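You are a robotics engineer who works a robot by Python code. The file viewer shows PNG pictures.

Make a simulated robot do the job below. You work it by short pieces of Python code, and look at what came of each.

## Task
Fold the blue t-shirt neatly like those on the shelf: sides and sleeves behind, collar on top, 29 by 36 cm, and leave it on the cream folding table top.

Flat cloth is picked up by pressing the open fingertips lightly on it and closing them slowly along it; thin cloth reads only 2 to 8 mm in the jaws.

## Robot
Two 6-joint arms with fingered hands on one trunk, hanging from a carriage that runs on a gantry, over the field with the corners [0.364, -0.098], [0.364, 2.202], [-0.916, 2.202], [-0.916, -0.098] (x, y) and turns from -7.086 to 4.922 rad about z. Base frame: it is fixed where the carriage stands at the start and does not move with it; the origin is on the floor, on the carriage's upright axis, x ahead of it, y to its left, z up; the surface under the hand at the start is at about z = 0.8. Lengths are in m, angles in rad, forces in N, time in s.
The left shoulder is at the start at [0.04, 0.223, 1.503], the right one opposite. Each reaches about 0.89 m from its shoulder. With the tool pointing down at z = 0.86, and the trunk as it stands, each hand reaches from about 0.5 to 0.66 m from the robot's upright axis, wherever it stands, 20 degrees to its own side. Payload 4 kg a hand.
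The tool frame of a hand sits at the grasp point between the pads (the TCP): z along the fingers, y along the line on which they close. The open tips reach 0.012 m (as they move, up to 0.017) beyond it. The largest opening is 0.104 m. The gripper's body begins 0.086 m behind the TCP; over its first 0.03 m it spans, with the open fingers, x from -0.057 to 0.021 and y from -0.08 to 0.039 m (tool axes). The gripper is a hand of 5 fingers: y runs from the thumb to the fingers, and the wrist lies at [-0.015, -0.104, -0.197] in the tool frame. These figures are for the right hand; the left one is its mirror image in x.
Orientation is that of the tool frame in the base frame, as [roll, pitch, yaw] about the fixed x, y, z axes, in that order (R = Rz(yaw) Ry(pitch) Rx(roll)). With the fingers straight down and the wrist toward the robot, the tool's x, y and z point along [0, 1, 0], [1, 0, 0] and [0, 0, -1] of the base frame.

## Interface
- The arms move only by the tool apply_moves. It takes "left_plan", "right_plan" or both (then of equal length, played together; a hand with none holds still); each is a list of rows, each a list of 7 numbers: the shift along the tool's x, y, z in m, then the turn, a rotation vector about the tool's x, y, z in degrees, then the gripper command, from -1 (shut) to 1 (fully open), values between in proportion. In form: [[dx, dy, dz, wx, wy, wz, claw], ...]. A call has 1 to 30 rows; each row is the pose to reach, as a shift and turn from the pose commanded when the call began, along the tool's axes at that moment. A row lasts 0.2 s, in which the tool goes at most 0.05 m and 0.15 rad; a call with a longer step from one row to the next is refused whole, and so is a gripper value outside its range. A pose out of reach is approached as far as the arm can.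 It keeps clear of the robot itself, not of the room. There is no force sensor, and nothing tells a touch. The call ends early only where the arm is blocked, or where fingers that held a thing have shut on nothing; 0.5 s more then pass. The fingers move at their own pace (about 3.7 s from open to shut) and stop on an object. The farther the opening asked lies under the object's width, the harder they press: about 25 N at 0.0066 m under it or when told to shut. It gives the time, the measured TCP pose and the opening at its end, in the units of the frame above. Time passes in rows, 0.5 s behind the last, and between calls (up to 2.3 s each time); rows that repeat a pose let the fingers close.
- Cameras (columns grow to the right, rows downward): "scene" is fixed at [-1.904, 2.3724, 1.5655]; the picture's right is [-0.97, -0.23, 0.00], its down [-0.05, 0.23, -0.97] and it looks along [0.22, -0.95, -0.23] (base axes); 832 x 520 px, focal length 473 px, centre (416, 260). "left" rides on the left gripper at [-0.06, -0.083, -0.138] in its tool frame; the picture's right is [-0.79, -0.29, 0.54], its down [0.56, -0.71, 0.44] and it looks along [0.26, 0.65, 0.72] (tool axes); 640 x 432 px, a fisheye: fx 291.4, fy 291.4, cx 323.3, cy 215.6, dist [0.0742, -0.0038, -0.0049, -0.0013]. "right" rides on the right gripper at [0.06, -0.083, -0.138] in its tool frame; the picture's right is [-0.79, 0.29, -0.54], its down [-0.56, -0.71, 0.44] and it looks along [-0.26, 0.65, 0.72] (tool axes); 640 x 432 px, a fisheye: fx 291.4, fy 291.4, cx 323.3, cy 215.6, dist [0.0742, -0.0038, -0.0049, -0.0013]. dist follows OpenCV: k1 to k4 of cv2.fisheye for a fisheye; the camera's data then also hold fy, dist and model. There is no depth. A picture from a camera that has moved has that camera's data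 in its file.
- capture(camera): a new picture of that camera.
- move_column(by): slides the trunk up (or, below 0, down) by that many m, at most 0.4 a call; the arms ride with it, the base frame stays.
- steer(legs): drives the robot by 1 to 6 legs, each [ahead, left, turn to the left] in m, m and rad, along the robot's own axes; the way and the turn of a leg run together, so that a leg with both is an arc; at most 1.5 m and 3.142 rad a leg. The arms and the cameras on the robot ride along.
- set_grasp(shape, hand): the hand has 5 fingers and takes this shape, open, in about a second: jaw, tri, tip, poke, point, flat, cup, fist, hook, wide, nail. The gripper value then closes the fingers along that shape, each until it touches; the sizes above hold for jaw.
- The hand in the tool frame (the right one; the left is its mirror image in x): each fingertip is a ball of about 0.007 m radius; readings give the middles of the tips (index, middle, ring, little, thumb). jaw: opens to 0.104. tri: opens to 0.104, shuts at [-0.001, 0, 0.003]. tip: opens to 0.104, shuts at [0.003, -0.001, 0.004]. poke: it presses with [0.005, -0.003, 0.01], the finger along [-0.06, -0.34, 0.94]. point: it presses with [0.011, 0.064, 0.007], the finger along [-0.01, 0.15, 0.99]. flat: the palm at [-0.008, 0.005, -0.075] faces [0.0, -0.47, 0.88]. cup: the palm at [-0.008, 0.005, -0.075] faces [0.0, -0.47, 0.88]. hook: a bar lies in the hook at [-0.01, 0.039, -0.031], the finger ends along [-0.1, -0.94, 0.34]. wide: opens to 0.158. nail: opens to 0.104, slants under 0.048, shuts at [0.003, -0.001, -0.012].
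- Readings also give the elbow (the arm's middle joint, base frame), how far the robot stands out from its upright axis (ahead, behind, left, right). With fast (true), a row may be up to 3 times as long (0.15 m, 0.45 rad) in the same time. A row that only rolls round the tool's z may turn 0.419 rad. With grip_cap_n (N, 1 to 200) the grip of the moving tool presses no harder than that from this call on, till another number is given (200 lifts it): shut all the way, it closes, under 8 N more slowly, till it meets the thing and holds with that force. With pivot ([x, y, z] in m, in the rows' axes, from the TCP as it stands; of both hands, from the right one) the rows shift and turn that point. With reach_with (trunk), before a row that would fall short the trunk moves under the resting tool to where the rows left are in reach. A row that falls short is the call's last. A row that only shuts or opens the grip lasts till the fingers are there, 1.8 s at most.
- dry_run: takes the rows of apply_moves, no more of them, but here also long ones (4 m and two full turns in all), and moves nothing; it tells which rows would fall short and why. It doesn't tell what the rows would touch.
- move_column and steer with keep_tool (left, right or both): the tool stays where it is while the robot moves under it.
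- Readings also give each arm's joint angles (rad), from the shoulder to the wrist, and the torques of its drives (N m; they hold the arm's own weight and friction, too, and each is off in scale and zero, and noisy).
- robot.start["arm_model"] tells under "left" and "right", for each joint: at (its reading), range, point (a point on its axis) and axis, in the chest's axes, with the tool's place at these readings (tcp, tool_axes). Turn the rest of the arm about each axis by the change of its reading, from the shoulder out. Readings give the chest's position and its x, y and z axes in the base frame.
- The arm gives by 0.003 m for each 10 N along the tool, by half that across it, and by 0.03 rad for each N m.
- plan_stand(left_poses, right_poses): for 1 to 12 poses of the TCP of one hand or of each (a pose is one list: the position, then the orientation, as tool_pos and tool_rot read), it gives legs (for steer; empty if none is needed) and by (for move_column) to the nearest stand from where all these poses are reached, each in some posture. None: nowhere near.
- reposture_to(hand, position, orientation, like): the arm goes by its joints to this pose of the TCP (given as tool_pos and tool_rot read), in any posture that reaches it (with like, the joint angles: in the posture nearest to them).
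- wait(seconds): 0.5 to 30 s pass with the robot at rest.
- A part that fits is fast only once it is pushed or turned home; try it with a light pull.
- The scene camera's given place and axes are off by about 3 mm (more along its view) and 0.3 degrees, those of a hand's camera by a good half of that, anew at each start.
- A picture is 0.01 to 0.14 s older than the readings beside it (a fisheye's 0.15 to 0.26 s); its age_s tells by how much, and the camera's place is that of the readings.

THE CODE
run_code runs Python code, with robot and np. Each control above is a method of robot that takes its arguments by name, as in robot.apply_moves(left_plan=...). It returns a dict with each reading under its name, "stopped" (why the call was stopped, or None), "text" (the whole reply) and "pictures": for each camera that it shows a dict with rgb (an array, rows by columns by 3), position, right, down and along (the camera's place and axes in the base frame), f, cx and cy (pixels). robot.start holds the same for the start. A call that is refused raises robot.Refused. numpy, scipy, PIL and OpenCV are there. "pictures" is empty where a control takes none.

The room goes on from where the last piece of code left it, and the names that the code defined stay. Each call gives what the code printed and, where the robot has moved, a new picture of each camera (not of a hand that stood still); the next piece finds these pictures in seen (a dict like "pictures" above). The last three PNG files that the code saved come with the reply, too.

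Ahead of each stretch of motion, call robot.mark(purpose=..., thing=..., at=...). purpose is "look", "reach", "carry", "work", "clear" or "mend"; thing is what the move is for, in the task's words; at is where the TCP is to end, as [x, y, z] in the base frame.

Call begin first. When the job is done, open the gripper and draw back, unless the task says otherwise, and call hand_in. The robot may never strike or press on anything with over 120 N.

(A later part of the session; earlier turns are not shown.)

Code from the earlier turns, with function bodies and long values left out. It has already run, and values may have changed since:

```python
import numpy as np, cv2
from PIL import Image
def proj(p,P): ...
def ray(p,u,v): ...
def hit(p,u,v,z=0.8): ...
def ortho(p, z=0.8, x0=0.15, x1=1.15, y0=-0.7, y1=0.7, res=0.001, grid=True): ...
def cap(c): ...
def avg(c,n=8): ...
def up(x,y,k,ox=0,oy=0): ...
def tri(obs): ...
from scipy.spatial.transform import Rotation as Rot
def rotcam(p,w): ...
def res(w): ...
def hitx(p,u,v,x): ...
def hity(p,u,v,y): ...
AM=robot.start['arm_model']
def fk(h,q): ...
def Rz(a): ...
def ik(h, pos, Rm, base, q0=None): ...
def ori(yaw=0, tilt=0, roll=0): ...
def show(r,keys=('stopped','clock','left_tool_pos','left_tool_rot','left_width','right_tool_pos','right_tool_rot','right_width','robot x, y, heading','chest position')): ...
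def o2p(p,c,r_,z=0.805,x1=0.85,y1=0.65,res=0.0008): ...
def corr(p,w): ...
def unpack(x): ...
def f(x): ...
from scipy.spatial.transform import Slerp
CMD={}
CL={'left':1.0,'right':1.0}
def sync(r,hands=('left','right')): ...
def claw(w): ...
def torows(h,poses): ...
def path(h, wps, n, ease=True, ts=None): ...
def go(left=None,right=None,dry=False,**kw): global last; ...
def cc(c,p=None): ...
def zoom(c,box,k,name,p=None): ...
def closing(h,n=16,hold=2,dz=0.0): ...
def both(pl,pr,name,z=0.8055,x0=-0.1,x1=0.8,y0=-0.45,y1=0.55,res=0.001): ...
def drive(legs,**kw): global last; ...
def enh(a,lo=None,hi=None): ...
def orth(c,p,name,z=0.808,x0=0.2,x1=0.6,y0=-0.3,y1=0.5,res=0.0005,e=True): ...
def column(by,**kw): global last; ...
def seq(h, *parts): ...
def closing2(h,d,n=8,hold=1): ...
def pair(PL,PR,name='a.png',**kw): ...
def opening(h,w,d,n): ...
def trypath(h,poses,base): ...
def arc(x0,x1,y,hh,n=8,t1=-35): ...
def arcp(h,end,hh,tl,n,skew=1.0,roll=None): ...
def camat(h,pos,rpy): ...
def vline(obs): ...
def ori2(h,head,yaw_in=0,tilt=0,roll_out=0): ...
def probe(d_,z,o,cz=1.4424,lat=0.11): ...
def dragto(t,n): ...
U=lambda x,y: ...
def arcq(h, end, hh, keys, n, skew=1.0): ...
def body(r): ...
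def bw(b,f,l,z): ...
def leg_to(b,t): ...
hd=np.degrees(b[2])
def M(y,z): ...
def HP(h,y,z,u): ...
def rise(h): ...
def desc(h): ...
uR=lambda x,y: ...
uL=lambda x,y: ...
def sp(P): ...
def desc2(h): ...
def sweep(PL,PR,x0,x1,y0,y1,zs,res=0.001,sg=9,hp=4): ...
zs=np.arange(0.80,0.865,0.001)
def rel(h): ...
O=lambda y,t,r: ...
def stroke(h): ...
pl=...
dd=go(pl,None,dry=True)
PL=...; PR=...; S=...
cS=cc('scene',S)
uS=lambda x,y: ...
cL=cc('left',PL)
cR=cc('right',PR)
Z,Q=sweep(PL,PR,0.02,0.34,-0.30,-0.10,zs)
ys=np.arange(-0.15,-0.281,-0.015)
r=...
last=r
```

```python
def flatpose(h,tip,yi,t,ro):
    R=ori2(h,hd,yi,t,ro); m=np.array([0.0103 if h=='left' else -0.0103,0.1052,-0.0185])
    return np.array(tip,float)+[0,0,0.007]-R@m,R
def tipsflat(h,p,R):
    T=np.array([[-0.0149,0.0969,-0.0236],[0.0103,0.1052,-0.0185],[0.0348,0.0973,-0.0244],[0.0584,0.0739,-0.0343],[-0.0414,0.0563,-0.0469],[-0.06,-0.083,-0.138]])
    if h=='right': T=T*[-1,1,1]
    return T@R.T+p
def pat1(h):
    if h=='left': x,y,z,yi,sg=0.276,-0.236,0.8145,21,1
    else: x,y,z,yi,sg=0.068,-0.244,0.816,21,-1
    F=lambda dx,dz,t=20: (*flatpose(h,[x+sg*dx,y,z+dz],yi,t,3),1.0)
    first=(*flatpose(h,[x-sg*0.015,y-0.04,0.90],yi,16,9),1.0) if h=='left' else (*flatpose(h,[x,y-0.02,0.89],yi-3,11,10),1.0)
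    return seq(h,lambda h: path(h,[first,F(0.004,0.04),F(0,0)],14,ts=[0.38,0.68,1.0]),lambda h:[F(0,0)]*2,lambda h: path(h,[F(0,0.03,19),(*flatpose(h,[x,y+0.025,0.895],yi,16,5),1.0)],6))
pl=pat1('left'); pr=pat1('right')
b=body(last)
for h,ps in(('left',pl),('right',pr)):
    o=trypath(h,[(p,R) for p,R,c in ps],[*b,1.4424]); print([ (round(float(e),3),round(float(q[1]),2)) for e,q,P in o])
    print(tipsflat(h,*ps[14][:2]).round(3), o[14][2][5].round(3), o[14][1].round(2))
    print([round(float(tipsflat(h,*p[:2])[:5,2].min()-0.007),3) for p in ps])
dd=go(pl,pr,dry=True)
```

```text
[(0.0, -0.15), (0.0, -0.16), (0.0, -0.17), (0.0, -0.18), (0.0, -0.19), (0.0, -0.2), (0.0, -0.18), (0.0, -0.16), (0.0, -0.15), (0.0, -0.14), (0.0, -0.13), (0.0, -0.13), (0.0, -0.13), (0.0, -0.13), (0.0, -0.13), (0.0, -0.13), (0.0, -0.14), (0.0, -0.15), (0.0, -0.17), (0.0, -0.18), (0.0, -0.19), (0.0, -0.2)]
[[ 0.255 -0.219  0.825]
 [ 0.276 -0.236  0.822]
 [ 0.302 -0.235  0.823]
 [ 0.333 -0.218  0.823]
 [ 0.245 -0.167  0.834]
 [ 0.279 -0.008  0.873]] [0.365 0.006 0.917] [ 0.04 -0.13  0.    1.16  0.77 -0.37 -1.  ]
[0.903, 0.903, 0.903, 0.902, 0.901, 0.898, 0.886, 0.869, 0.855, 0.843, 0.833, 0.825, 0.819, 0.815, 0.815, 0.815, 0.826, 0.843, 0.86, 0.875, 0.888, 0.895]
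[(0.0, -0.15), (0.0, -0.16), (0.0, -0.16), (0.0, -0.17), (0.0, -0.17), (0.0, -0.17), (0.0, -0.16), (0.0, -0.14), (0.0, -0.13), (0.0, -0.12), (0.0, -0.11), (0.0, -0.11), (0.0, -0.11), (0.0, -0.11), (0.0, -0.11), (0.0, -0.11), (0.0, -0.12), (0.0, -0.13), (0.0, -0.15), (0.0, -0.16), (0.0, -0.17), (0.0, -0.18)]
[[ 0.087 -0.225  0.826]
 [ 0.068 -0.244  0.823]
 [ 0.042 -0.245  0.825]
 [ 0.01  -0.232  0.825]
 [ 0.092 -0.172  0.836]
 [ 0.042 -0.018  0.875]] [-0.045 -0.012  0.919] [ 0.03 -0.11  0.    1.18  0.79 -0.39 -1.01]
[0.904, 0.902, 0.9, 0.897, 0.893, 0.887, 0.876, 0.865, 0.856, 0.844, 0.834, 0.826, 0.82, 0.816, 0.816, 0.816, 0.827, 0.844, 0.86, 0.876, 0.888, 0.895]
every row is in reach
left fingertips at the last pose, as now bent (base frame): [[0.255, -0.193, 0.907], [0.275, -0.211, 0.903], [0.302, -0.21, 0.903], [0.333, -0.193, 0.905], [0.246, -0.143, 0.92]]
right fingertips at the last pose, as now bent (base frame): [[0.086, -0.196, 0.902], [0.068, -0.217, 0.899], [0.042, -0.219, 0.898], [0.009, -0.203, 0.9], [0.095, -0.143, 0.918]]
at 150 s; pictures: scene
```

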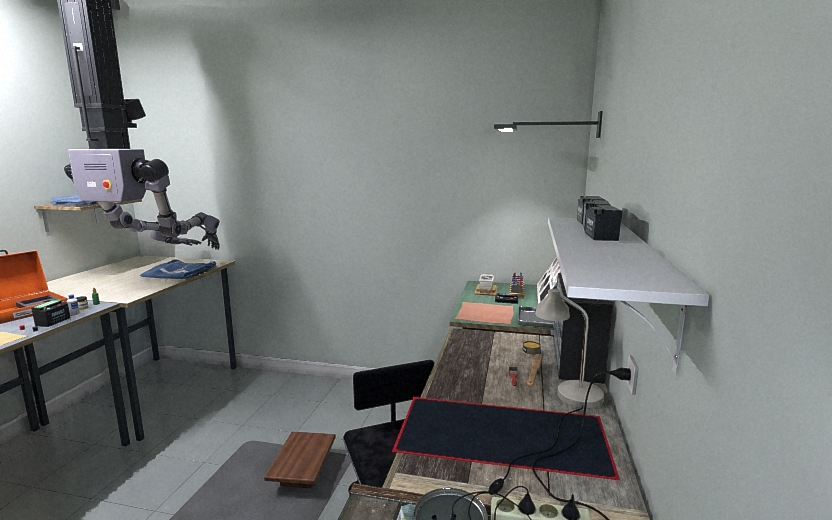

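```python
S0=S
def pat1(h):
    if h=='left': x,y,z,yi,sg=0.276,-0.236,0.8145,23,1
    else: x,y,z,yi,sg=0.068,-0.244,0.816,22,-1
    F=lambda dx,dz,t=20: (*flatpose(h,[x+sg*dx,y,z+dz],yi,t,3),1.0)
    first=(*flatpose(h,[x-sg*0.015,y-0.04,0.90],yi,16,10),1.0) if h=='left' else (*flatpose(h,[x,y-0.02,0.89],yi-3,11,10),1.0)
    return seq(h,lambda h: path(h,[first,F(0.004,0.04),F(0,0)],14,ts=[0.38,0.68,1.0]),lambda h:[F(0,0)]*2,lambda h: path(h,[F(0,0.03,19),(*flatpose(h,[x,y+0.025,0.895],yi+1,14,8),1.0)],6))
pl=pat1('left'); pr=pat1('right')
dd=go(pl,pr,dry=True)
if 'every row is in reach' in dd['text']:
    r=go(pl,pr)
    S=avg('scene',8); zoom('scene',(130,240,220,290),14,'a.png',S)
    PL=avg('left',8); PR=avg('right',8)
    pair(PL,PR,'c.png',x0=-0.01,x1=0.36,y0=-0.34,y1=0.1,z=0.825,res=0.0006)
```

```text
every row is in reach
left fingertips at the last pose, as now bent (base frame): [[0.257, -0.192, 0.909], [0.275, -0.211, 0.903], [0.302, -0.211, 0.902], [0.334, -0.197, 0.904], [0.25, -0.142, 0.925]]
right fingertips at the last pose, as now bent (base frame): [[0.085, -0.195, 0.904], [0.068, -0.217, 0.899], [0.042, -0.22, 0.898], [0.009, -0.206, 0.899], [0.092, -0.143, 0.923]]
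stopped None
clock 154.8
left_tool_pos [0.2958, -0.1142, 0.8603]
left_tool_rot [2.898, 0.137, -0.369]
left_width 0.096
right_tool_pos [0.0405, -0.1232, 0.8606]
right_tool_rot [2.898, -0.144, 0.451]
right_width 0.0
robot x, y, heading [0.1473, 0.3405, -1.524]
chest position [0.1497, 0.3408, 1.4423]
left cmd [ 0.296  -0.1141  0.8605] tips [[-0.0145, 0.0962, -0.0247], [0.0103, 0.1052, -0.0185], [0.0348, 0.0973, -0.0244], [0.0589, 0.0755, -0.0368], [-0.0414, 0.0563, -0.0469]] tq [11.77, -2.99, 0.19, 7.68, 0.13, 0.7, 0.1] q [-0.105, -0.155, 0.0, 1.634, 0.436, -0.796, -0.614]
right cmd [ 0.04   -0.1241  0.8605] tips [[0.0151, 0.093, -0.0212], [-0.0098, 0.1059, -0.0199], [-0.0352, 0.0952, -0.0204], [-0.0595, 0.0746, -0.0361], [0.0412, 0.0562, -0.0467]] tq [8.05, -2.55, -0.49, 6.63, -0.11, 0.74, 0.05] q [-0.113, -0.145, 0.0, 1.642, 0.445, -0.798, -0.606]
at 155 s; pictures: scene, right, left, a.png, c.png
```

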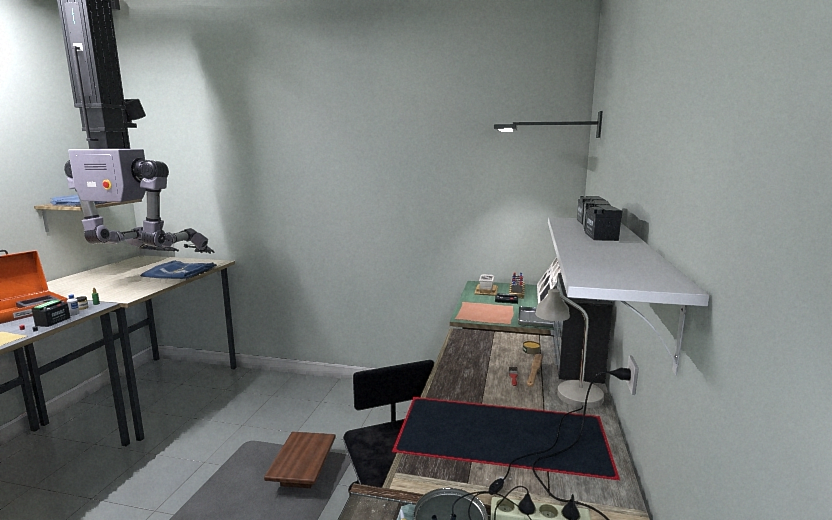

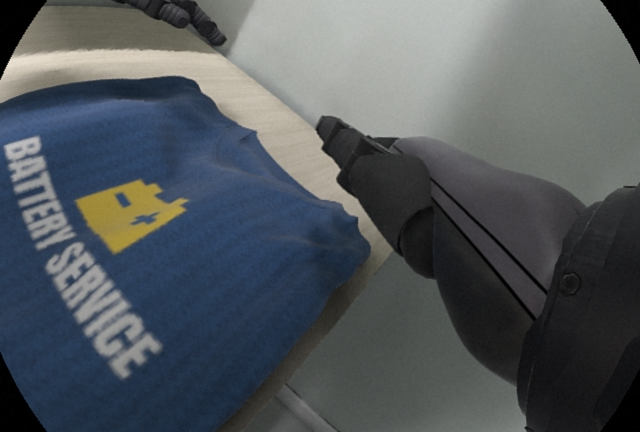

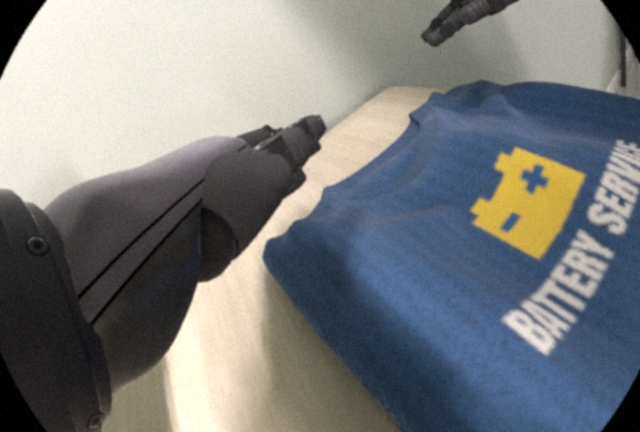

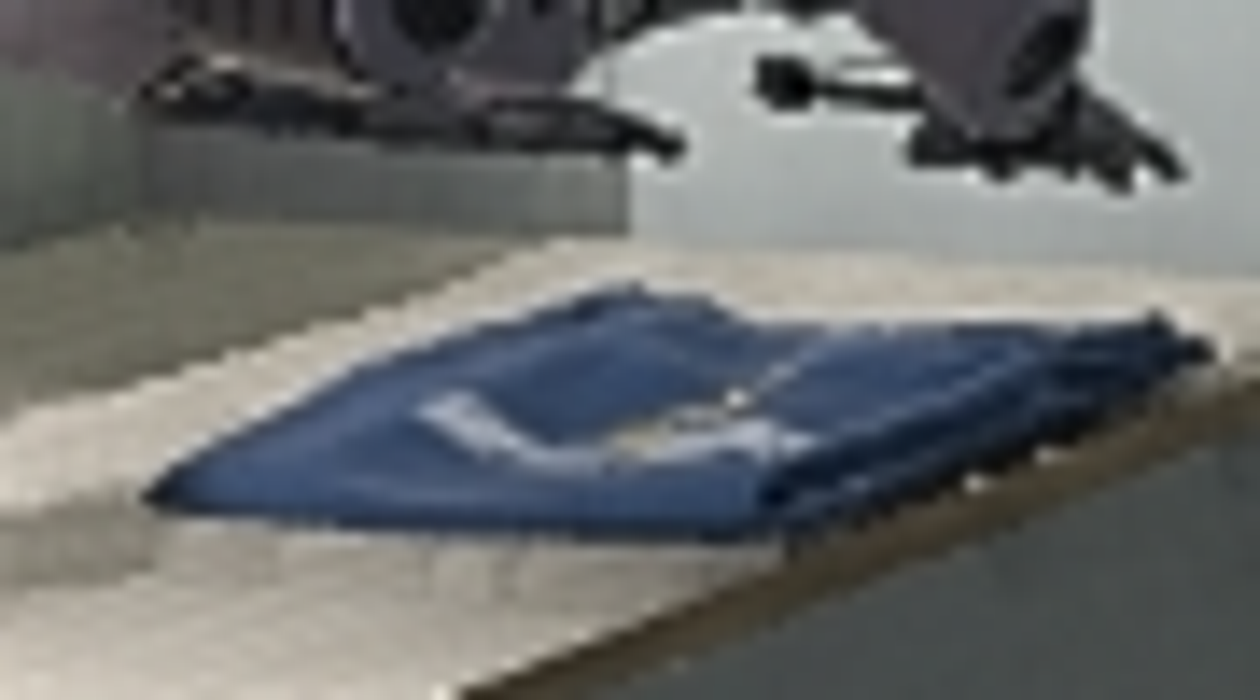

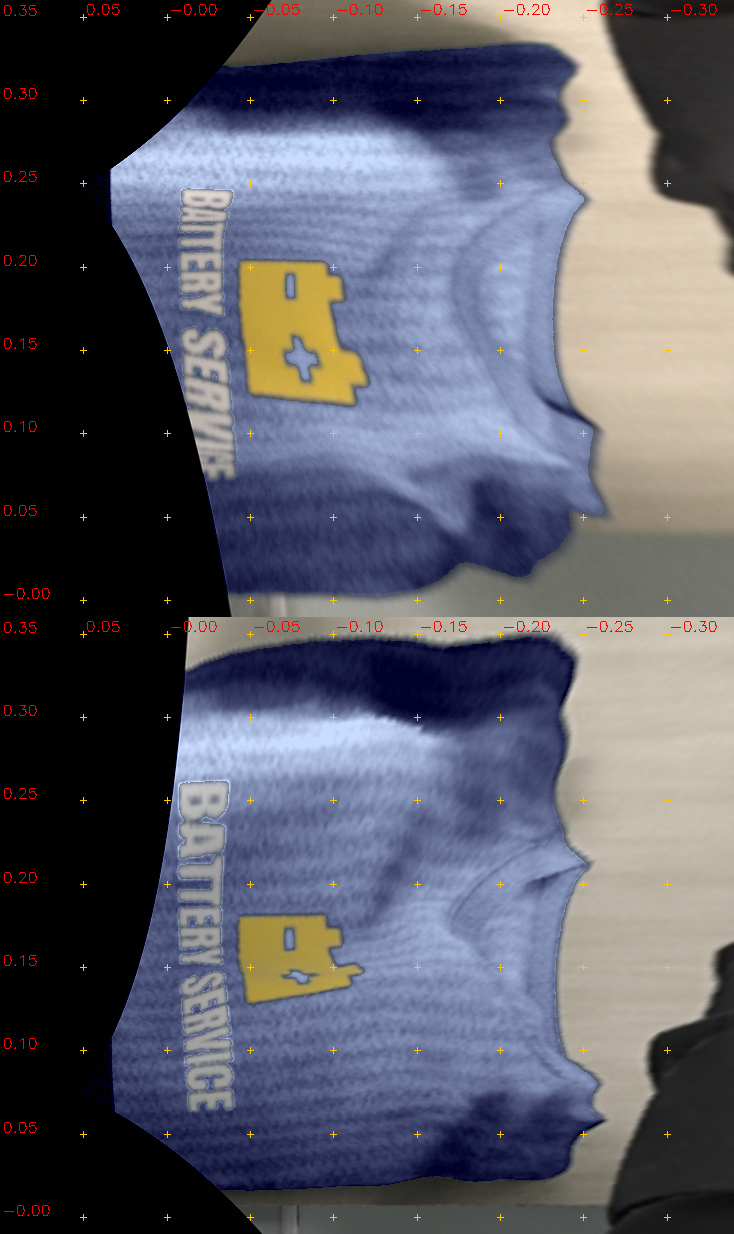

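```python
robot.mark(purpose="clear",thing="blue t-shirt",at=[0.17,-0.10,1.0])
def up1(h):
    x=0.295 if h=='left' else 0.04
    return path(h,[([x,-0.11,0.93],ori2(h,hd,20,2,16),1.0),([x,-0.10,1.0],ori2(h,hd,16,-10,21),1.0)],8)
pl=up1('left'); pr=up1('right')
b=body(last)
o=trypath('left',[(p,R) for p,R,c in pl],[*b,1.4424]); print(o[-1][2].round(3),o[-1][1].round(2))
dd=go(pl,pr,dry=True)
if 'every row is in reach' in dd['text']:
    r=go(pl,pr)
    PL=avg('left',8); PR=avg('right',8)
    pair(PL,PR,'c.png',x0=-0.01,x1=0.36,y0=-0.34,y1=0.13,z=0.82,res=0.0006)
```

```text
[[ 0.304  0.308  1.442]
 [ 0.374  0.311  1.442]
 [ 0.356  0.299  1.342]
 [ 0.314  0.242  1.109]
 [ 0.32   0.14   1.126]
 [ 0.398 -0.054  1.193]
 [ 0.376 -0.074  1.147]] [ 0.11 -0.18  0.    1.93  0.27 -1.65 -0.13]
every row is in reach
left fingertips at the last pose, as now bent (base frame): [[0.261, -0.194, 1.013], [0.279, -0.207, 0.997], [0.306, -0.205, 0.994], [0.338, -0.194, 1.001], [0.256, -0.156, 1.049]]
right fingertips at the last pose, as now bent (base frame): [[0.082, -0.186, 1.01], [0.065, -0.205, 0.998], [0.039, -0.202, 0.99], [0.006, -0.196, 1.0], [0.084, -0.151, 1.049]]
stopped None
clock 157.0
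left_tool_pos [0.2949, -0.1004, 1.0002]
left_tool_rot [-2.97, 0.365, -0.229]
left_width 0.096
right_tool_pos [0.0393, -0.099, 1.0004]
right_tool_rot [-2.966, -0.367, 0.326]
right_width 0.0
robot x, y, heading [0.1473, 0.3406, -1.524]
chest position [0.1496, 0.3408, 1.4423]
left cmd [ 0.295 -0.1    1.   ] tips [[-0.0145, 0.0962, -0.0247], [0.0103, 0.1052, -0.0185], [0.0348, 0.0973, -0.0244], [0.0589, 0.0755, -0.0368], [-0.0414, 0.0563, -0.0469]] tq [15.06, -3.07, 0.05, 8.06, 0.16, 0.4, 0.1] q [0.108, -0.185, 0.0, 1.925, 0.269, -1.648, -0.127]
right cmd [ 0.04 -0.1   1.  ] tips [[0.0151, 0.093, -0.0212], [-0.0098, 0.1059, -0.0199], [-0.0352, 0.0952, -0.0204], [-0.0595, 0.0746, -0.0361], [0.0412, 0.0562, -0.0467]] tq [10.67, -2.14, -0.47, 6.19, -0.09, 0.63, -0.02] q [0.077, -0.176, 0.0, 1.967, 0.281, -1.665, -0.131]
at 157 s; pictures: scene, right, left, c.png
```

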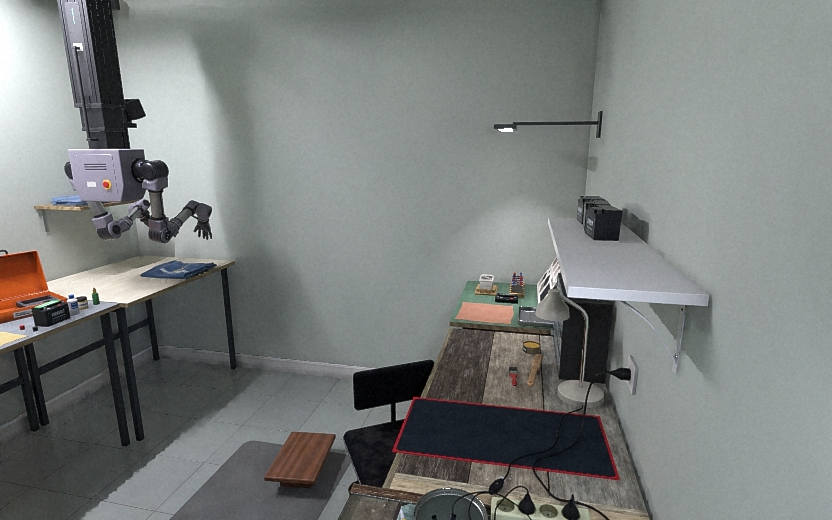

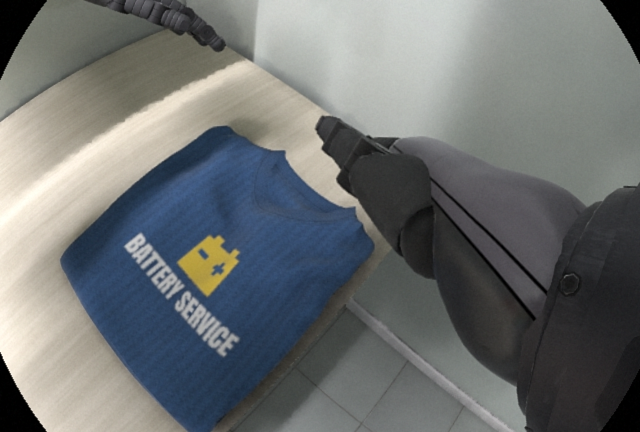

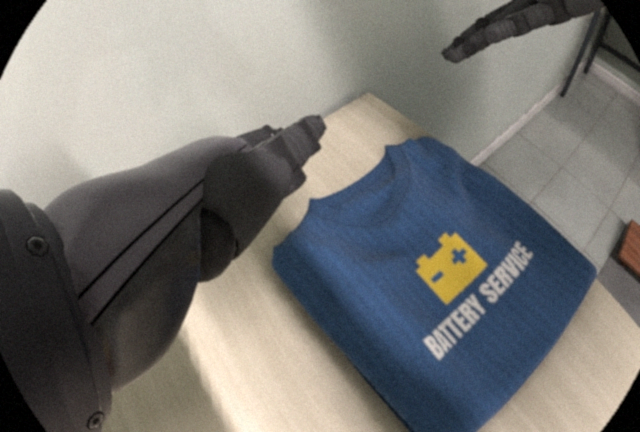

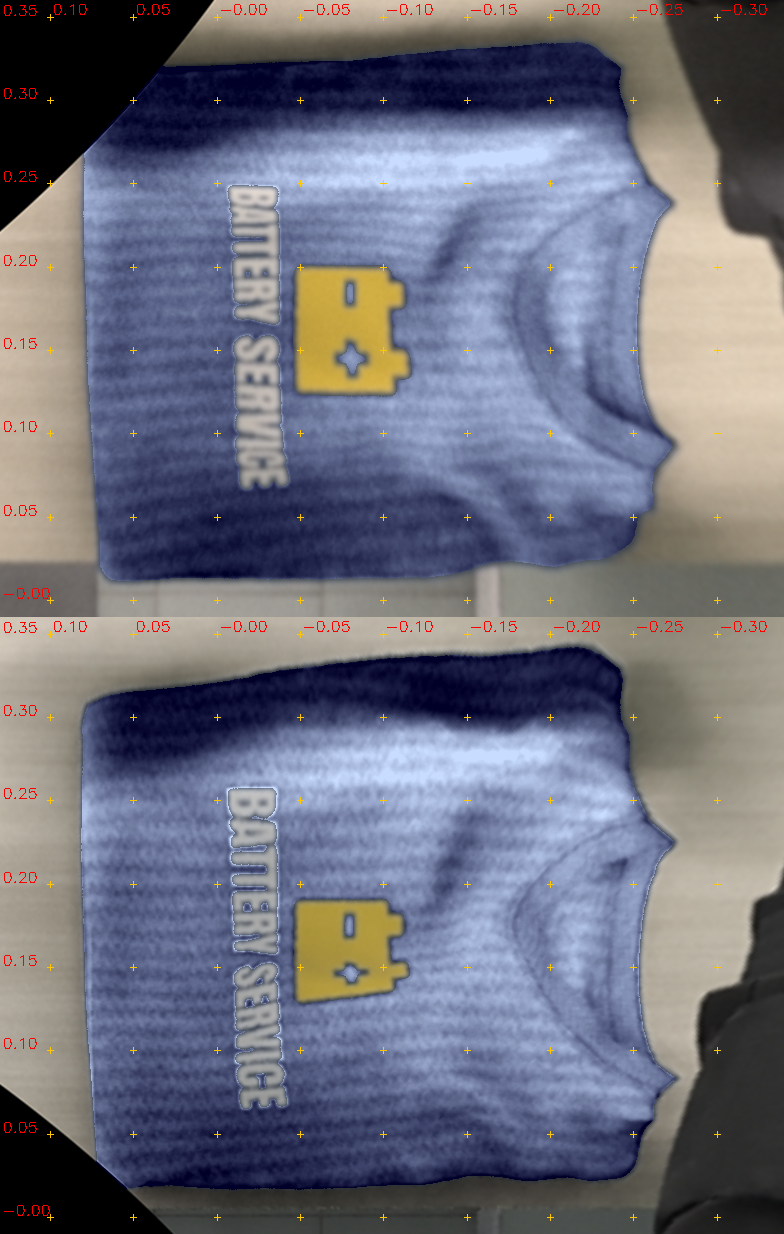

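```python
cL=cc('left',PL); cR=cc('right',PR); print(cL['position'].round(3),cR['position'].round(3))
def mask(c,z,res=0.0005):
    o=ortho(c,z,-0.02,0.36,-0.32,0.12,res,grid=False).astype(float)
    s=(o[...,2]-o[...,0])/(o.sum(2)+10)
    m=(s>0.12).astype(np.uint8); m=cv2.morphologyEx(m,cv2.MORPH_OPEN,np.ones((3,3),np.uint8))
    cs,_=cv2.findContours(m,cv2.RETR_EXTERNAL,cv2.CHAIN_APPROX_NONE); c_=max(cs,key=cv2.contourArea)
    m=np.zeros_like(m); cv2.drawContours(m,[c_],-1,1,-1); return m
for z in (0.81,0.82,0.83):
    mL=mask(cL,z); mR=mask(cR,z); X=0.36-np.arange(mL.shape[0])*0.0005; Y=0.12-np.arange(mL.shape[1])*0.0005
    m=np.where((X>0.17)[:,None],mL,mR)
    # corners hidden from the nearer camera come from the other one
    m=np.where(((X>0.17)[:,None])&((Y>0.03)[None,:]),mR,m); m=np.where(((X<0.06)[:,None])&((Y>0.05)[None,:]),mL&(X>0.018)[:,None],m)
    ii,jj=np.nonzero(m); P=np.c_[X[ii],Y[jj]].astype(np.float32)
    rc=cv2.minAreaRect(P); print(z,'rect',np.round(rc[1],4),round(rc[2],1),'fill',round(len(P)*0.0005**2/(rc[1][0]*rc[1][1]),3),'aabb',P.min(0).round(3),P.max(0).round(3))
    if z==0.82:
        for y in np.arange(0.06,-0.251,-0.03):
            j=int((0.12-y)/0.0005); xs=X[m[:,j]>0]; print('  y %.2f near %.3f far %.3f w %.3f'%(y,xs.min(),xs.max(),xs.max()-xs.min()))
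Z,Q=sweep(PL,PR,0.02,0.34,-0.28,0.08,zs,sg=10)
ys=np.arange(0.06,-0.261,-0.03); print('     ',' '.join('%7.3f'%y for y in ys))
for x in np.arange(0.31,0.03,-0.02):
    print('%.3f'%x,' '.join('%4d/%2d'%((Z[int((0.34-x)/0.001),int((0.08-y)/0.001)]-0.8)*1000+0.5,Q[int((0.34-x)/0.001),int((0.08-y)/0.001)]*100) for y in ys))
Image.fromarray(PR['rgb']).crop((30,90,420,432)).resize((1170,1026),Image.BICUBIC).save('a.png')
```

```text
[ 0.305 -0.044  1.161] [ 0.021 -0.043  1.165]
0.81 rect [0.3117 0.3617] 1.7 fill 0.922 aabb [ 0.018 -0.28 ] [0.334 0.084]
0.82 rect [0.3109 0.3519] 1.7 fill 0.918 aabb [ 0.018 -0.273] [0.334 0.08 ]
  y 0.06 near 0.018 far 0.313 w 0.295
  y 0.03 near 0.020 far 0.320 w 0.300
  y 0.00 near 0.018 far 0.317 w 0.299
  y -0.03 near 0.018 far 0.322 w 0.304
  y -0.06 near 0.018 far 0.322 w 0.303
  y -0.09 near 0.019 far 0.324 w 0.304
  y -0.12 near 0.020 far 0.327 w 0.306
  y -0.15 near 0.025 far 0.330 w 0.304
  y -0.18 near 0.023 far 0.331 w 0.308
  y -0.21 near 0.025 far 0.333 w 0.308
  y -0.24 near 0.024 far 0.320 w 0.296
0.83 rect [0.3099 0.3416] 1.7 fill 0.915 aabb [ 0.018 -0.266] [0.332 0.077]
        0.060   0.030   0.000  -0.030  -0.060  -0.090  -0.120  -0.150  -0.180  -0.210  -0.240
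0.310   17/25   51/30   33/43   21/39   40/58    4/30   33/47   30/49   29/66   30/61   26/68
0.290   26/23   27/41   31/57   35/64   36/48   35/51   31/43   21/53   27/58   28/65   15/64
0.270   25/25   27/75   30/75   33/76   34/84   35/78   36/65   34/65   31/63   29/32   14/53
0.250   64/70   27/53   30/71   31/63   33/60   34/55   34/56   33/40   29/33   31/22   11/64
0.230   63/82   62/32   14/57   25/59   28/35   60/20   28/42   28/37   11/41   11/61    9/52
0.210   61/70   11/63    9/74    8/70    8/73   10/54   27/29   25/43   10/71    9/74    7/59
0.190   14/60    8/80    8/92    8/90    7/96    8/94   10/73   53/41   12/43    9/75    7/65
0.170   42/66    7/84    8/90    8/82    9/90    9/78   12/63   52/20   28/30   11/59   21/64
0.150   44/67    8/72    9/80   13/65   21/78   21/57   23/46   17/37   29/46   28/43   32/76
0.130   18/66   43/37   12/72   18/65   27/83   31/67   34/63   35/63    1/43   28/38   17/55
0.110   22/70   18/66   17/71   23/54   27/76   29/43    2/32    4/59   27/33   26/39   15/54
0.090   25/79    2/55   19/76   22/53   10/41   60/53   61/26    1/49   23/54   24/53   21/30
0.070   28/80   23/50   19/79   18/79   18/66   18/70   20/46   41/28   38/38   25/60   22/50
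0.050   30/57    9/49    5/31   20/46   62/30   20/25   57/32   31/37   31/18   26/32   21/44
0.030   46/31   11/59   31/51   11/36   12/48   14/37   46/33   17/14   18/39    0/52   15/42
at 157 s; pictures: a.png
```

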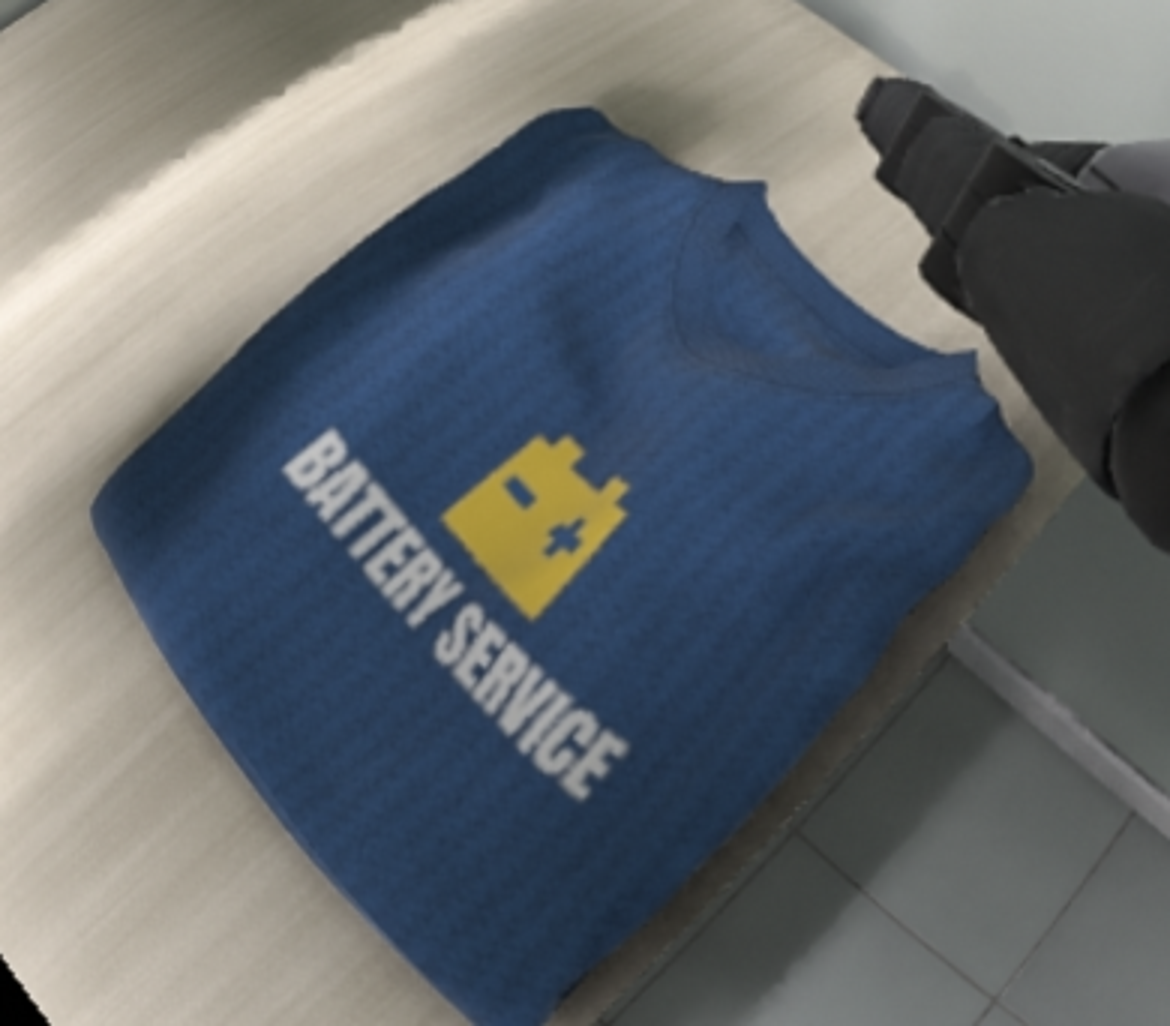

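```python
TF={h:np.array(last[h+'_fingertips']) for h in('left','right')}
def blade(h,xs,yc,zb,phi=55,lean=0):
    sg=1 if h=='left' else -1
    n=np.array([-sg,0,0.]); f=np.array([0,-np.cos(np.radians(phi)),-np.sin(np.radians(phi))])
    z=0.883*n+0.469*f; y=-0.469*n+0.883*f; z/=np.linalg.norm(z); y/=np.linalg.norm(y)
    R=np.c_[np.cross(y,z),y,z]
    R=Rot.from_euler('y',sg*lean,degrees=True).as_matrix()@R
    T=TF[h][:4]@R.T
    p=np.array([xs+sg*0.007-T[:,0].mean(),yc-(T[:,1].max()+T[:,1].min())/2,zb+0.007-T[:,2].min()])
    return p,R
b=body(last)
for phi in (45,55):
  for lean in (0,10):
    for h,xs in(('left',0.316),('right',0.031)):
        for yc in (-0.165,-0.02):
            p,R=blade(h,xs,yc,0.805,phi,lean); q,e,P=ik(h,p,R,[*b,1.4424],np.array(last[h+'_joint angles']))
            print(phi,lean,h,yc,round(e,4),q.round(2),'wrist',P[5].round(3),'elbow',P[3].round(3),'rot',round(Rot.from_matrix(CMD[h][1].T@R).magnitude(),2))
for h,xs in(('left',0.316),('right',0.031)):
    p,R=blade(h,xs,-0.165,0.805,55,0); print((TF[h]@R.T+p).round(3),p.round(3))
print(AM['left']['range'])
```

```text
45 0 left -0.165 0.0 [-0.08 -0.15  0.    1.57  0.5  -0.84  1.06] wrist [0.381 0.004 1.009] elbow [0.323 0.304 1.101] rot 1.49
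45 0 left -0.02 0.0 [-0.48 -0.17  0.    1.9   0.58 -0.81  0.94] wrist [0.381 0.149 1.009] elbow [0.31  0.438 1.128] rot 1.49
45 0 right -0.165 0.0 [-0.13 -0.2   0.    1.6   0.4  -0.77  1.14] wrist [-0.036  0.003  1.01 ] elbow [-0.003  0.306  1.104] rot 1.58
45 0 right -0.02 0.0 [-0.53 -0.28  0.    1.91  0.49 -0.74  0.95] wrist [-0.036  0.148  1.01 ] elbow [0.017 0.435 1.141] rot 1.58
45 10 left -0.165 0.0 [-0.07 -0.05  0.    1.56  0.79 -0.85  1.05] wrist [0.413 0.004 0.996] elbow [0.359 0.304 1.097] rot 1.6
45 10 left -0.02 0.0 [-0.47 -0.03  0.    1.89  0.86 -0.81  0.97] wrist [0.413 0.149 0.996] elbow [0.358 0.439 1.122] rot 1.6
45 10 right -0.165 0.0 [-0.13 -0.1   0.    1.6   0.7  -0.78  1.12] wrist [-0.068  0.003  0.996] elbow [-0.039  0.305  1.099] rot 1.67
45 10 right -0.02 0.0 [-0.52 -0.13  0.    1.9   0.77 -0.75  0.98] wrist [-0.068  0.148  0.996] elbow [-0.032  0.437  1.132] rot 1.67
55 0 left -0.165 0.0 [ 0.01 -0.16  0.    1.55  0.38 -1.03  1.23] wrist [ 0.381 -0.03   1.036] elbow [0.32  0.276 1.103] rot 1.55
55 0 left -0.02 0.0 [-0.4  -0.2   0.    1.92  0.41 -1.03  1.13] wrist [0.381 0.115 1.036] elbow [0.301 0.412 1.12 ] rot 1.55
55 0 right -0.165 0.0 [-0.04 -0.21  0.    1.59  0.3  -0.98  1.31] wrist [-0.036 -0.03   1.036] elbow [-0.     0.279  1.105] rot 1.63
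55 0 right -0.02 0.0 [-0.45 -0.3   0.    1.93  0.31 -0.96  1.15] wrist [-0.036  0.115  1.036] elbow [0.025 0.412 1.133] rot 1.63
55 10 left -0.165 0.0 [ 0.01 -0.05  0.    1.54  0.67 -1.04  1.23] wrist [ 0.418 -0.03   1.022] elbow [0.359 0.276 1.099] rot 1.63
55 10 left -0.02 0.0 [-0.4  -0.04  0.    1.91  0.7  -1.02  1.18] wrist [0.418 0.115 1.022] elbow [0.355 0.416 1.114] rot 1.63
55 10 right -0.165 0.0 [-0.05 -0.09  0.    1.6   0.59 -0.98  1.3 ] wrist [-0.072 -0.03   1.022] elbow [-0.04   0.279  1.099] rot 1.71
55 10 right -0.02 0.0 [-0.45 -0.14  0.    1.93  0.61 -0.96  1.2 ] wrist [-0.072  0.115  1.022] elbow [-0.028  0.415  1.123] rot 1.71
[[ 0.323 -0.202  0.841]
 [ 0.322 -0.188  0.818]
 [ 0.323 -0.162  0.812]
 [ 0.324 -0.128  0.819]
 [ 0.324 -0.198  0.894]] [ 0.256 -0.148  0.893]
[[ 0.026 -0.202  0.843]
 [ 0.022 -0.189  0.819]
 [ 0.026 -0.162  0.812]
 [ 0.022 -0.128  0.819]
 [ 0.021 -0.198  0.894]] [ 0.089 -0.148  0.893]
[[-1.15192, 2.96706], [-0.40143, 2.56563], [0.0, 0.0], [0.03491, 2.51327], [-2.86234, 2.86234], [-2.00713, 2.00713], [-3.00197, 3.00197]]
at 157 s; pictures: none, as the robot has not moved
```

```python
BL=lambda xs,yc,zb: (*blade('left',xs,yc,zb,50,4),1.0)
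BR=lambda xs,yc,zb: (*blade('right',xs,yc,zb,50,9),1.0)
def sq1(h):
    B,xo,xi,yc=(BL,0.354,0.316,-0.187) if h=='left' else (BR,0.0,0.030,-0.15)
    xb=xo
    return seq(h,lambda h: path(h,[B(xo,yc,0.86),B(xo,yc,0.818),B(xo+0.4*(xi-xo),yc,0.809),B(xi,yc,0.805)],22,ts=[0.6,0.74,0.85,1.0]),lambda h:[B(xi,yc,0.805)],lambda h: path(h,[B(xb,yc,0.809)],4))
pl=sq1('left'); pr=sq1('right')
for h,ps in(('left',pl),('right',pr)):
    o=trypath(h,[(p,R) for p,R,c in ps],[*b,1.4424])
    print('max rot',max(Rot.from_matrix(a[1].T@c[1]).magnitude() for a,c in zip(ps[:-1],ps[1:])))
    for (e,q,P),(p,R,c) in list(zip(o,ps))[::2]:
        T=TF[h]@R.T+p; print(round(e,3),round(q[1],2),P[5].round(3),'ring',T[2].round(3),'low',round(T[:,2].min()-0.007,3))
dd=go(pl,pr,dry=True)
```

```text
max rot 0.14991732759938217
0.0 -0.16 [ 0.403 -0.057  1.19 ] ring [ 0.312 -0.209  0.992] low 0.985
0.0 -0.12 [ 0.414 -0.064  1.182] ring [ 0.325 -0.217  0.983] low 0.976
0.0 -0.07 [ 0.426 -0.069  1.167] ring [ 0.34  -0.223  0.968] low 0.961
0.0 -0.03 [ 0.436 -0.069  1.148] ring [ 0.354 -0.224  0.947] low 0.94
0.0 -0.01 [ 0.441 -0.063  1.123] ring [ 0.363 -0.217  0.921] low 0.914
0.0 -0.01 [ 0.44  -0.05   1.097] ring [ 0.365 -0.203  0.892] low 0.885
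0.0 -0.02 [ 0.433 -0.034  1.071] ring [ 0.36  -0.186  0.864] low 0.857
0.0 -0.02 [ 0.433 -0.034  1.034] ring [ 0.36  -0.186  0.828] low 0.821
0.0 -0.04 [ 0.422 -0.034  1.024] ring [ 0.349 -0.186  0.817] low 0.81
0.0 -0.08 [ 0.409 -0.034  1.02 ] ring [ 0.336 -0.186  0.814] low 0.807
0.0 -0.1 [ 0.399 -0.034  1.019] ring [ 0.326 -0.186  0.812] low 0.805
0.0 -0.11 [ 0.395 -0.034  1.019] ring [ 0.322 -0.186  0.812] low 0.805
0.0 -0.06 [ 0.414 -0.034  1.021] ring [ 0.341 -0.186  0.814] low 0.807
0.0 -0.02 [ 0.433 -0.034  1.023] ring [ 0.36  -0.186  0.816] low 0.809
max rot 0.16192714797571597
0.0 -0.16 [-0.072 -0.065  1.19 ] ring [ 0.035 -0.205  0.988] low 0.981
0.0 -0.11 [-0.083 -0.066  1.18 ] ring [ 0.023 -0.207  0.979] low 0.972
0.0 -0.05 [-0.096 -0.063  1.164] ring [ 0.01  -0.206  0.964] low 0.957
0.0 -0.01 [-0.105 -0.053  1.142] ring [-0.002 -0.2    0.944] low 0.937
0.0 0.01 [-0.11  -0.038  1.116] ring [-0.009 -0.186  0.918] low 0.911
0.0 -0.01 [-0.107 -0.017  1.089] ring [-0.009 -0.168  0.891] low 0.884
0.0 -0.04 [-0.098  0.002  1.063] ring [-0.003 -0.149  0.864] low 0.857
0.0 -0.03 [-0.098  0.002  1.027] ring [-0.003 -0.149  0.828] low 0.821
0.0 -0.05 [-0.089  0.002  1.016] ring [ 0.006 -0.149  0.817] low 0.81
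0.0 -0.08 [-0.079  0.002  1.013] ring [ 0.016 -0.149  0.814] low 0.807
0.0 -0.1 [-0.071  0.002  1.011] ring [ 0.024 -0.149  0.812] low 0.805
0.0 -0.11 [-0.068  0.002  1.011] ring [ 0.027 -0.149  0.812] low 0.805
0.0 -0.07 [-0.083  0.002  1.013] ring [ 0.012 -0.149  0.814] low 0.807
0.0 -0.02 [-0.098  0.002  1.015] ring [-0.003 -0.149  0.816] low 0.809
every row is in reach
left fingertips at the last pose, as now bent (base frame): [[0.363, -0.223, 0.849], [0.36, -0.211, 0.824], [0.36, -0.186, 0.816], [0.362, -0.151, 0.819], [0.367, -0.214, 0.901]]
right fingertips at the last pose, as now bent (base frame): [[-0.008, -0.185, 0.85], [-0.009, -0.174, 0.824], [-0.002, -0.148, 0.816], [-0.008, -0.114, 0.819], [-0.021, -0.176, 0.899]]
at 157 s; pictures: scene
```

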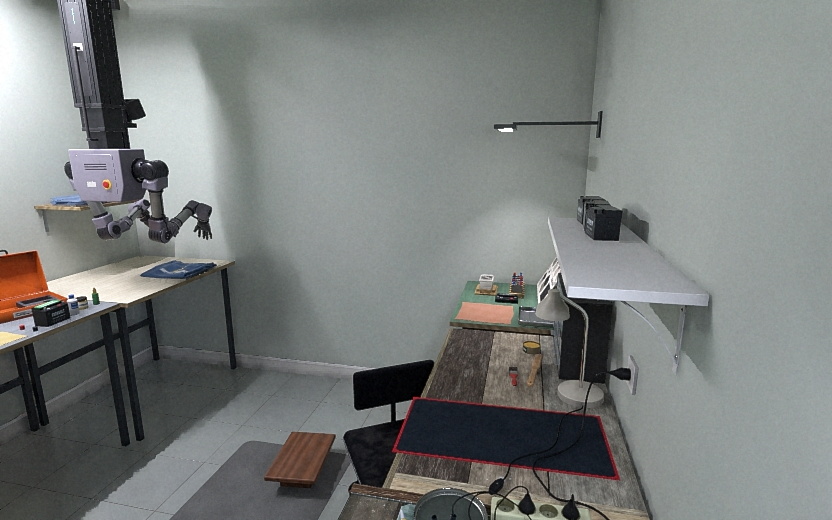

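```python
def midpose(h,Rend,u,ring):
    R=Slerp([0,1],Rot.from_matrix(np.array([CMD[h][1],Rend])))(u).as_matrix()
    return (np.array(ring)-R@TF[h][2],R,1.0)
def sq1(h):
    B,xo,xi,yc=(BL,0.354,0.316,-0.187) if h=='left' else (BR,0.0,0.030,-0.15)
    m=midpose(h,B(xo,yc,0.86)[1],0.42,[0.326,-0.205,0.925] if h=='left' else [0.02,-0.185,0.925])
    return seq(h,lambda h: path(h,[m,B(xo,yc,0.855),B(xo,yc,0.818),B(xo+0.4*(xi-xo),yc,0.809),B(xi,yc,0.805)],24,ts=[0.27,0.63,0.75,0.86,1.0]),lambda h:[B(xi,yc,0.805)],lambda h: path(h,[B(xo,yc,0.809)],4))
pl=sq1('left'); pr=sq1('right')
ok=True
for h,ps in(('left',pl),('right',pr)):
    o=trypath(h,[(p,R) for p,R,c in ps],[*b,1.4424])
    mr=max(Rot.from_matrix(a[1].T@c[1]).magnitude() for a,c in zip(ps[:-1],ps[1:])); print('max rot',mr); ok&=mr<0.149
    if h=='left':
        dm=min(np.hypot(0.469-P[5][0],1.223-P[5][2]) for e,q,P in o); print('shelf',dm); ok&=dm>0.074
    print([( (TF[h]@R.T+p)[2][[0,2]].round(3).tolist()) for p,R,c in ps[::2]])
dd=go(pl,pr,dry=True)
if ok and 'every row is in reach' in dd['text']:
    robot.mark(purpose="work",thing="blue t-shirt: square the sides to 29 cm",at=pl[24][0].round(3).tolist())
    r=go(pl,pr)
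    S=avg('scene',8); zoom('scene',(130,240,220,290),14,'a.png',S)
    PL=avg('left',8); PR=avg('right',8)
    pair(PL,PR,'c.png',x0=-0.01,x1=0.36,y0=-0.34,y1=0.13,z=0.82,res=0.0006)
```

```text
max rot 0.1328812990992722
shelf 0.07896391529096447
[[0.307, 0.988], [0.31, 0.972], [0.315, 0.952], [0.323, 0.93], [0.336, 0.911], [0.351, 0.893], [0.361, 0.876], [0.36, 0.856], [0.36, 0.824], [0.348, 0.817], [0.336, 0.814], [0.326, 0.812], [0.322, 0.812], [0.341, 0.814], [0.36, 0.816]]
max rot 0.1435263696799109
[[0.038, 0.985], [0.035, 0.97], [0.03, 0.951], [0.023, 0.93], [0.011, 0.911], [-0.0, 0.893], [-0.006, 0.875], [-0.003, 0.856], [-0.003, 0.824], [0.007, 0.817], [0.016, 0.814], [0.024, 0.812], [0.027, 0.812], [0.012, 0.814], [-0.003, 0.816]]
every row is in reach
left fingertips at the last pose, as now bent (base frame): [[0.363, -0.223, 0.849], [0.36, -0.211, 0.824], [0.36, -0.186, 0.816], [0.362, -0.151, 0.819], [0.367, -0.214, 0.901]]
right fingertips at the last pose, as now bent (base frame): [[-0.008, -0.185, 0.85], [-0.009, -0.174, 0.824], [-0.002, -0.148, 0.816], [-0.008, -0.114, 0.819], [-0.021, -0.176, 0.899]]
stopped None
clock 163.3
left_tool_pos [0.2985, -0.1655, 0.9003]
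left_tool_rot [-1.967, 0.696, 1.628]
left_width 0.096
right_tool_pos [0.0466, -0.1269, 0.9045]
right_tool_rot [-1.855, -0.685, -1.706]
right_width 0.0
robot x, y, heading [0.1473, 0.3405, -1.524]
chest position [0.1496, 0.3408, 1.4424]
left cmd [ 0.299  -0.1645  0.8999] tips [[-0.0145, 0.0962, -0.0247], [0.0103, 0.1052, -0.0185], [0.0348, 0.0973, -0.0244], [0.0589, 0.0755, -0.0368], [-0.0414, 0.0563, -0.0469]] tq [13.67, -1.61, -0.01, 8.5, -0.07, 0.49, -0.07] q [0.033, -0.016, 0.0, 1.511, 0.639, -0.955, 1.166]
right cmd [ 0.0464 -0.1281  0.9045] tips [[0.0151, 0.093, -0.0212], [-0.0098, 0.1059, -0.0199], [-0.0352, 0.0952, -0.0204], [-0.0595, 0.0746, -0.0361], [0.0412, 0.0562, -0.0467]] tq [7.54, -0.1, -0.54, 7.08, -0.19, 0.55, 0.01] q [-0.145, -0.026, 0.0, 1.679, 0.67, -0.894, 1.244]
at 163 s; pictures: scene, right, left, a.png, c.png
```

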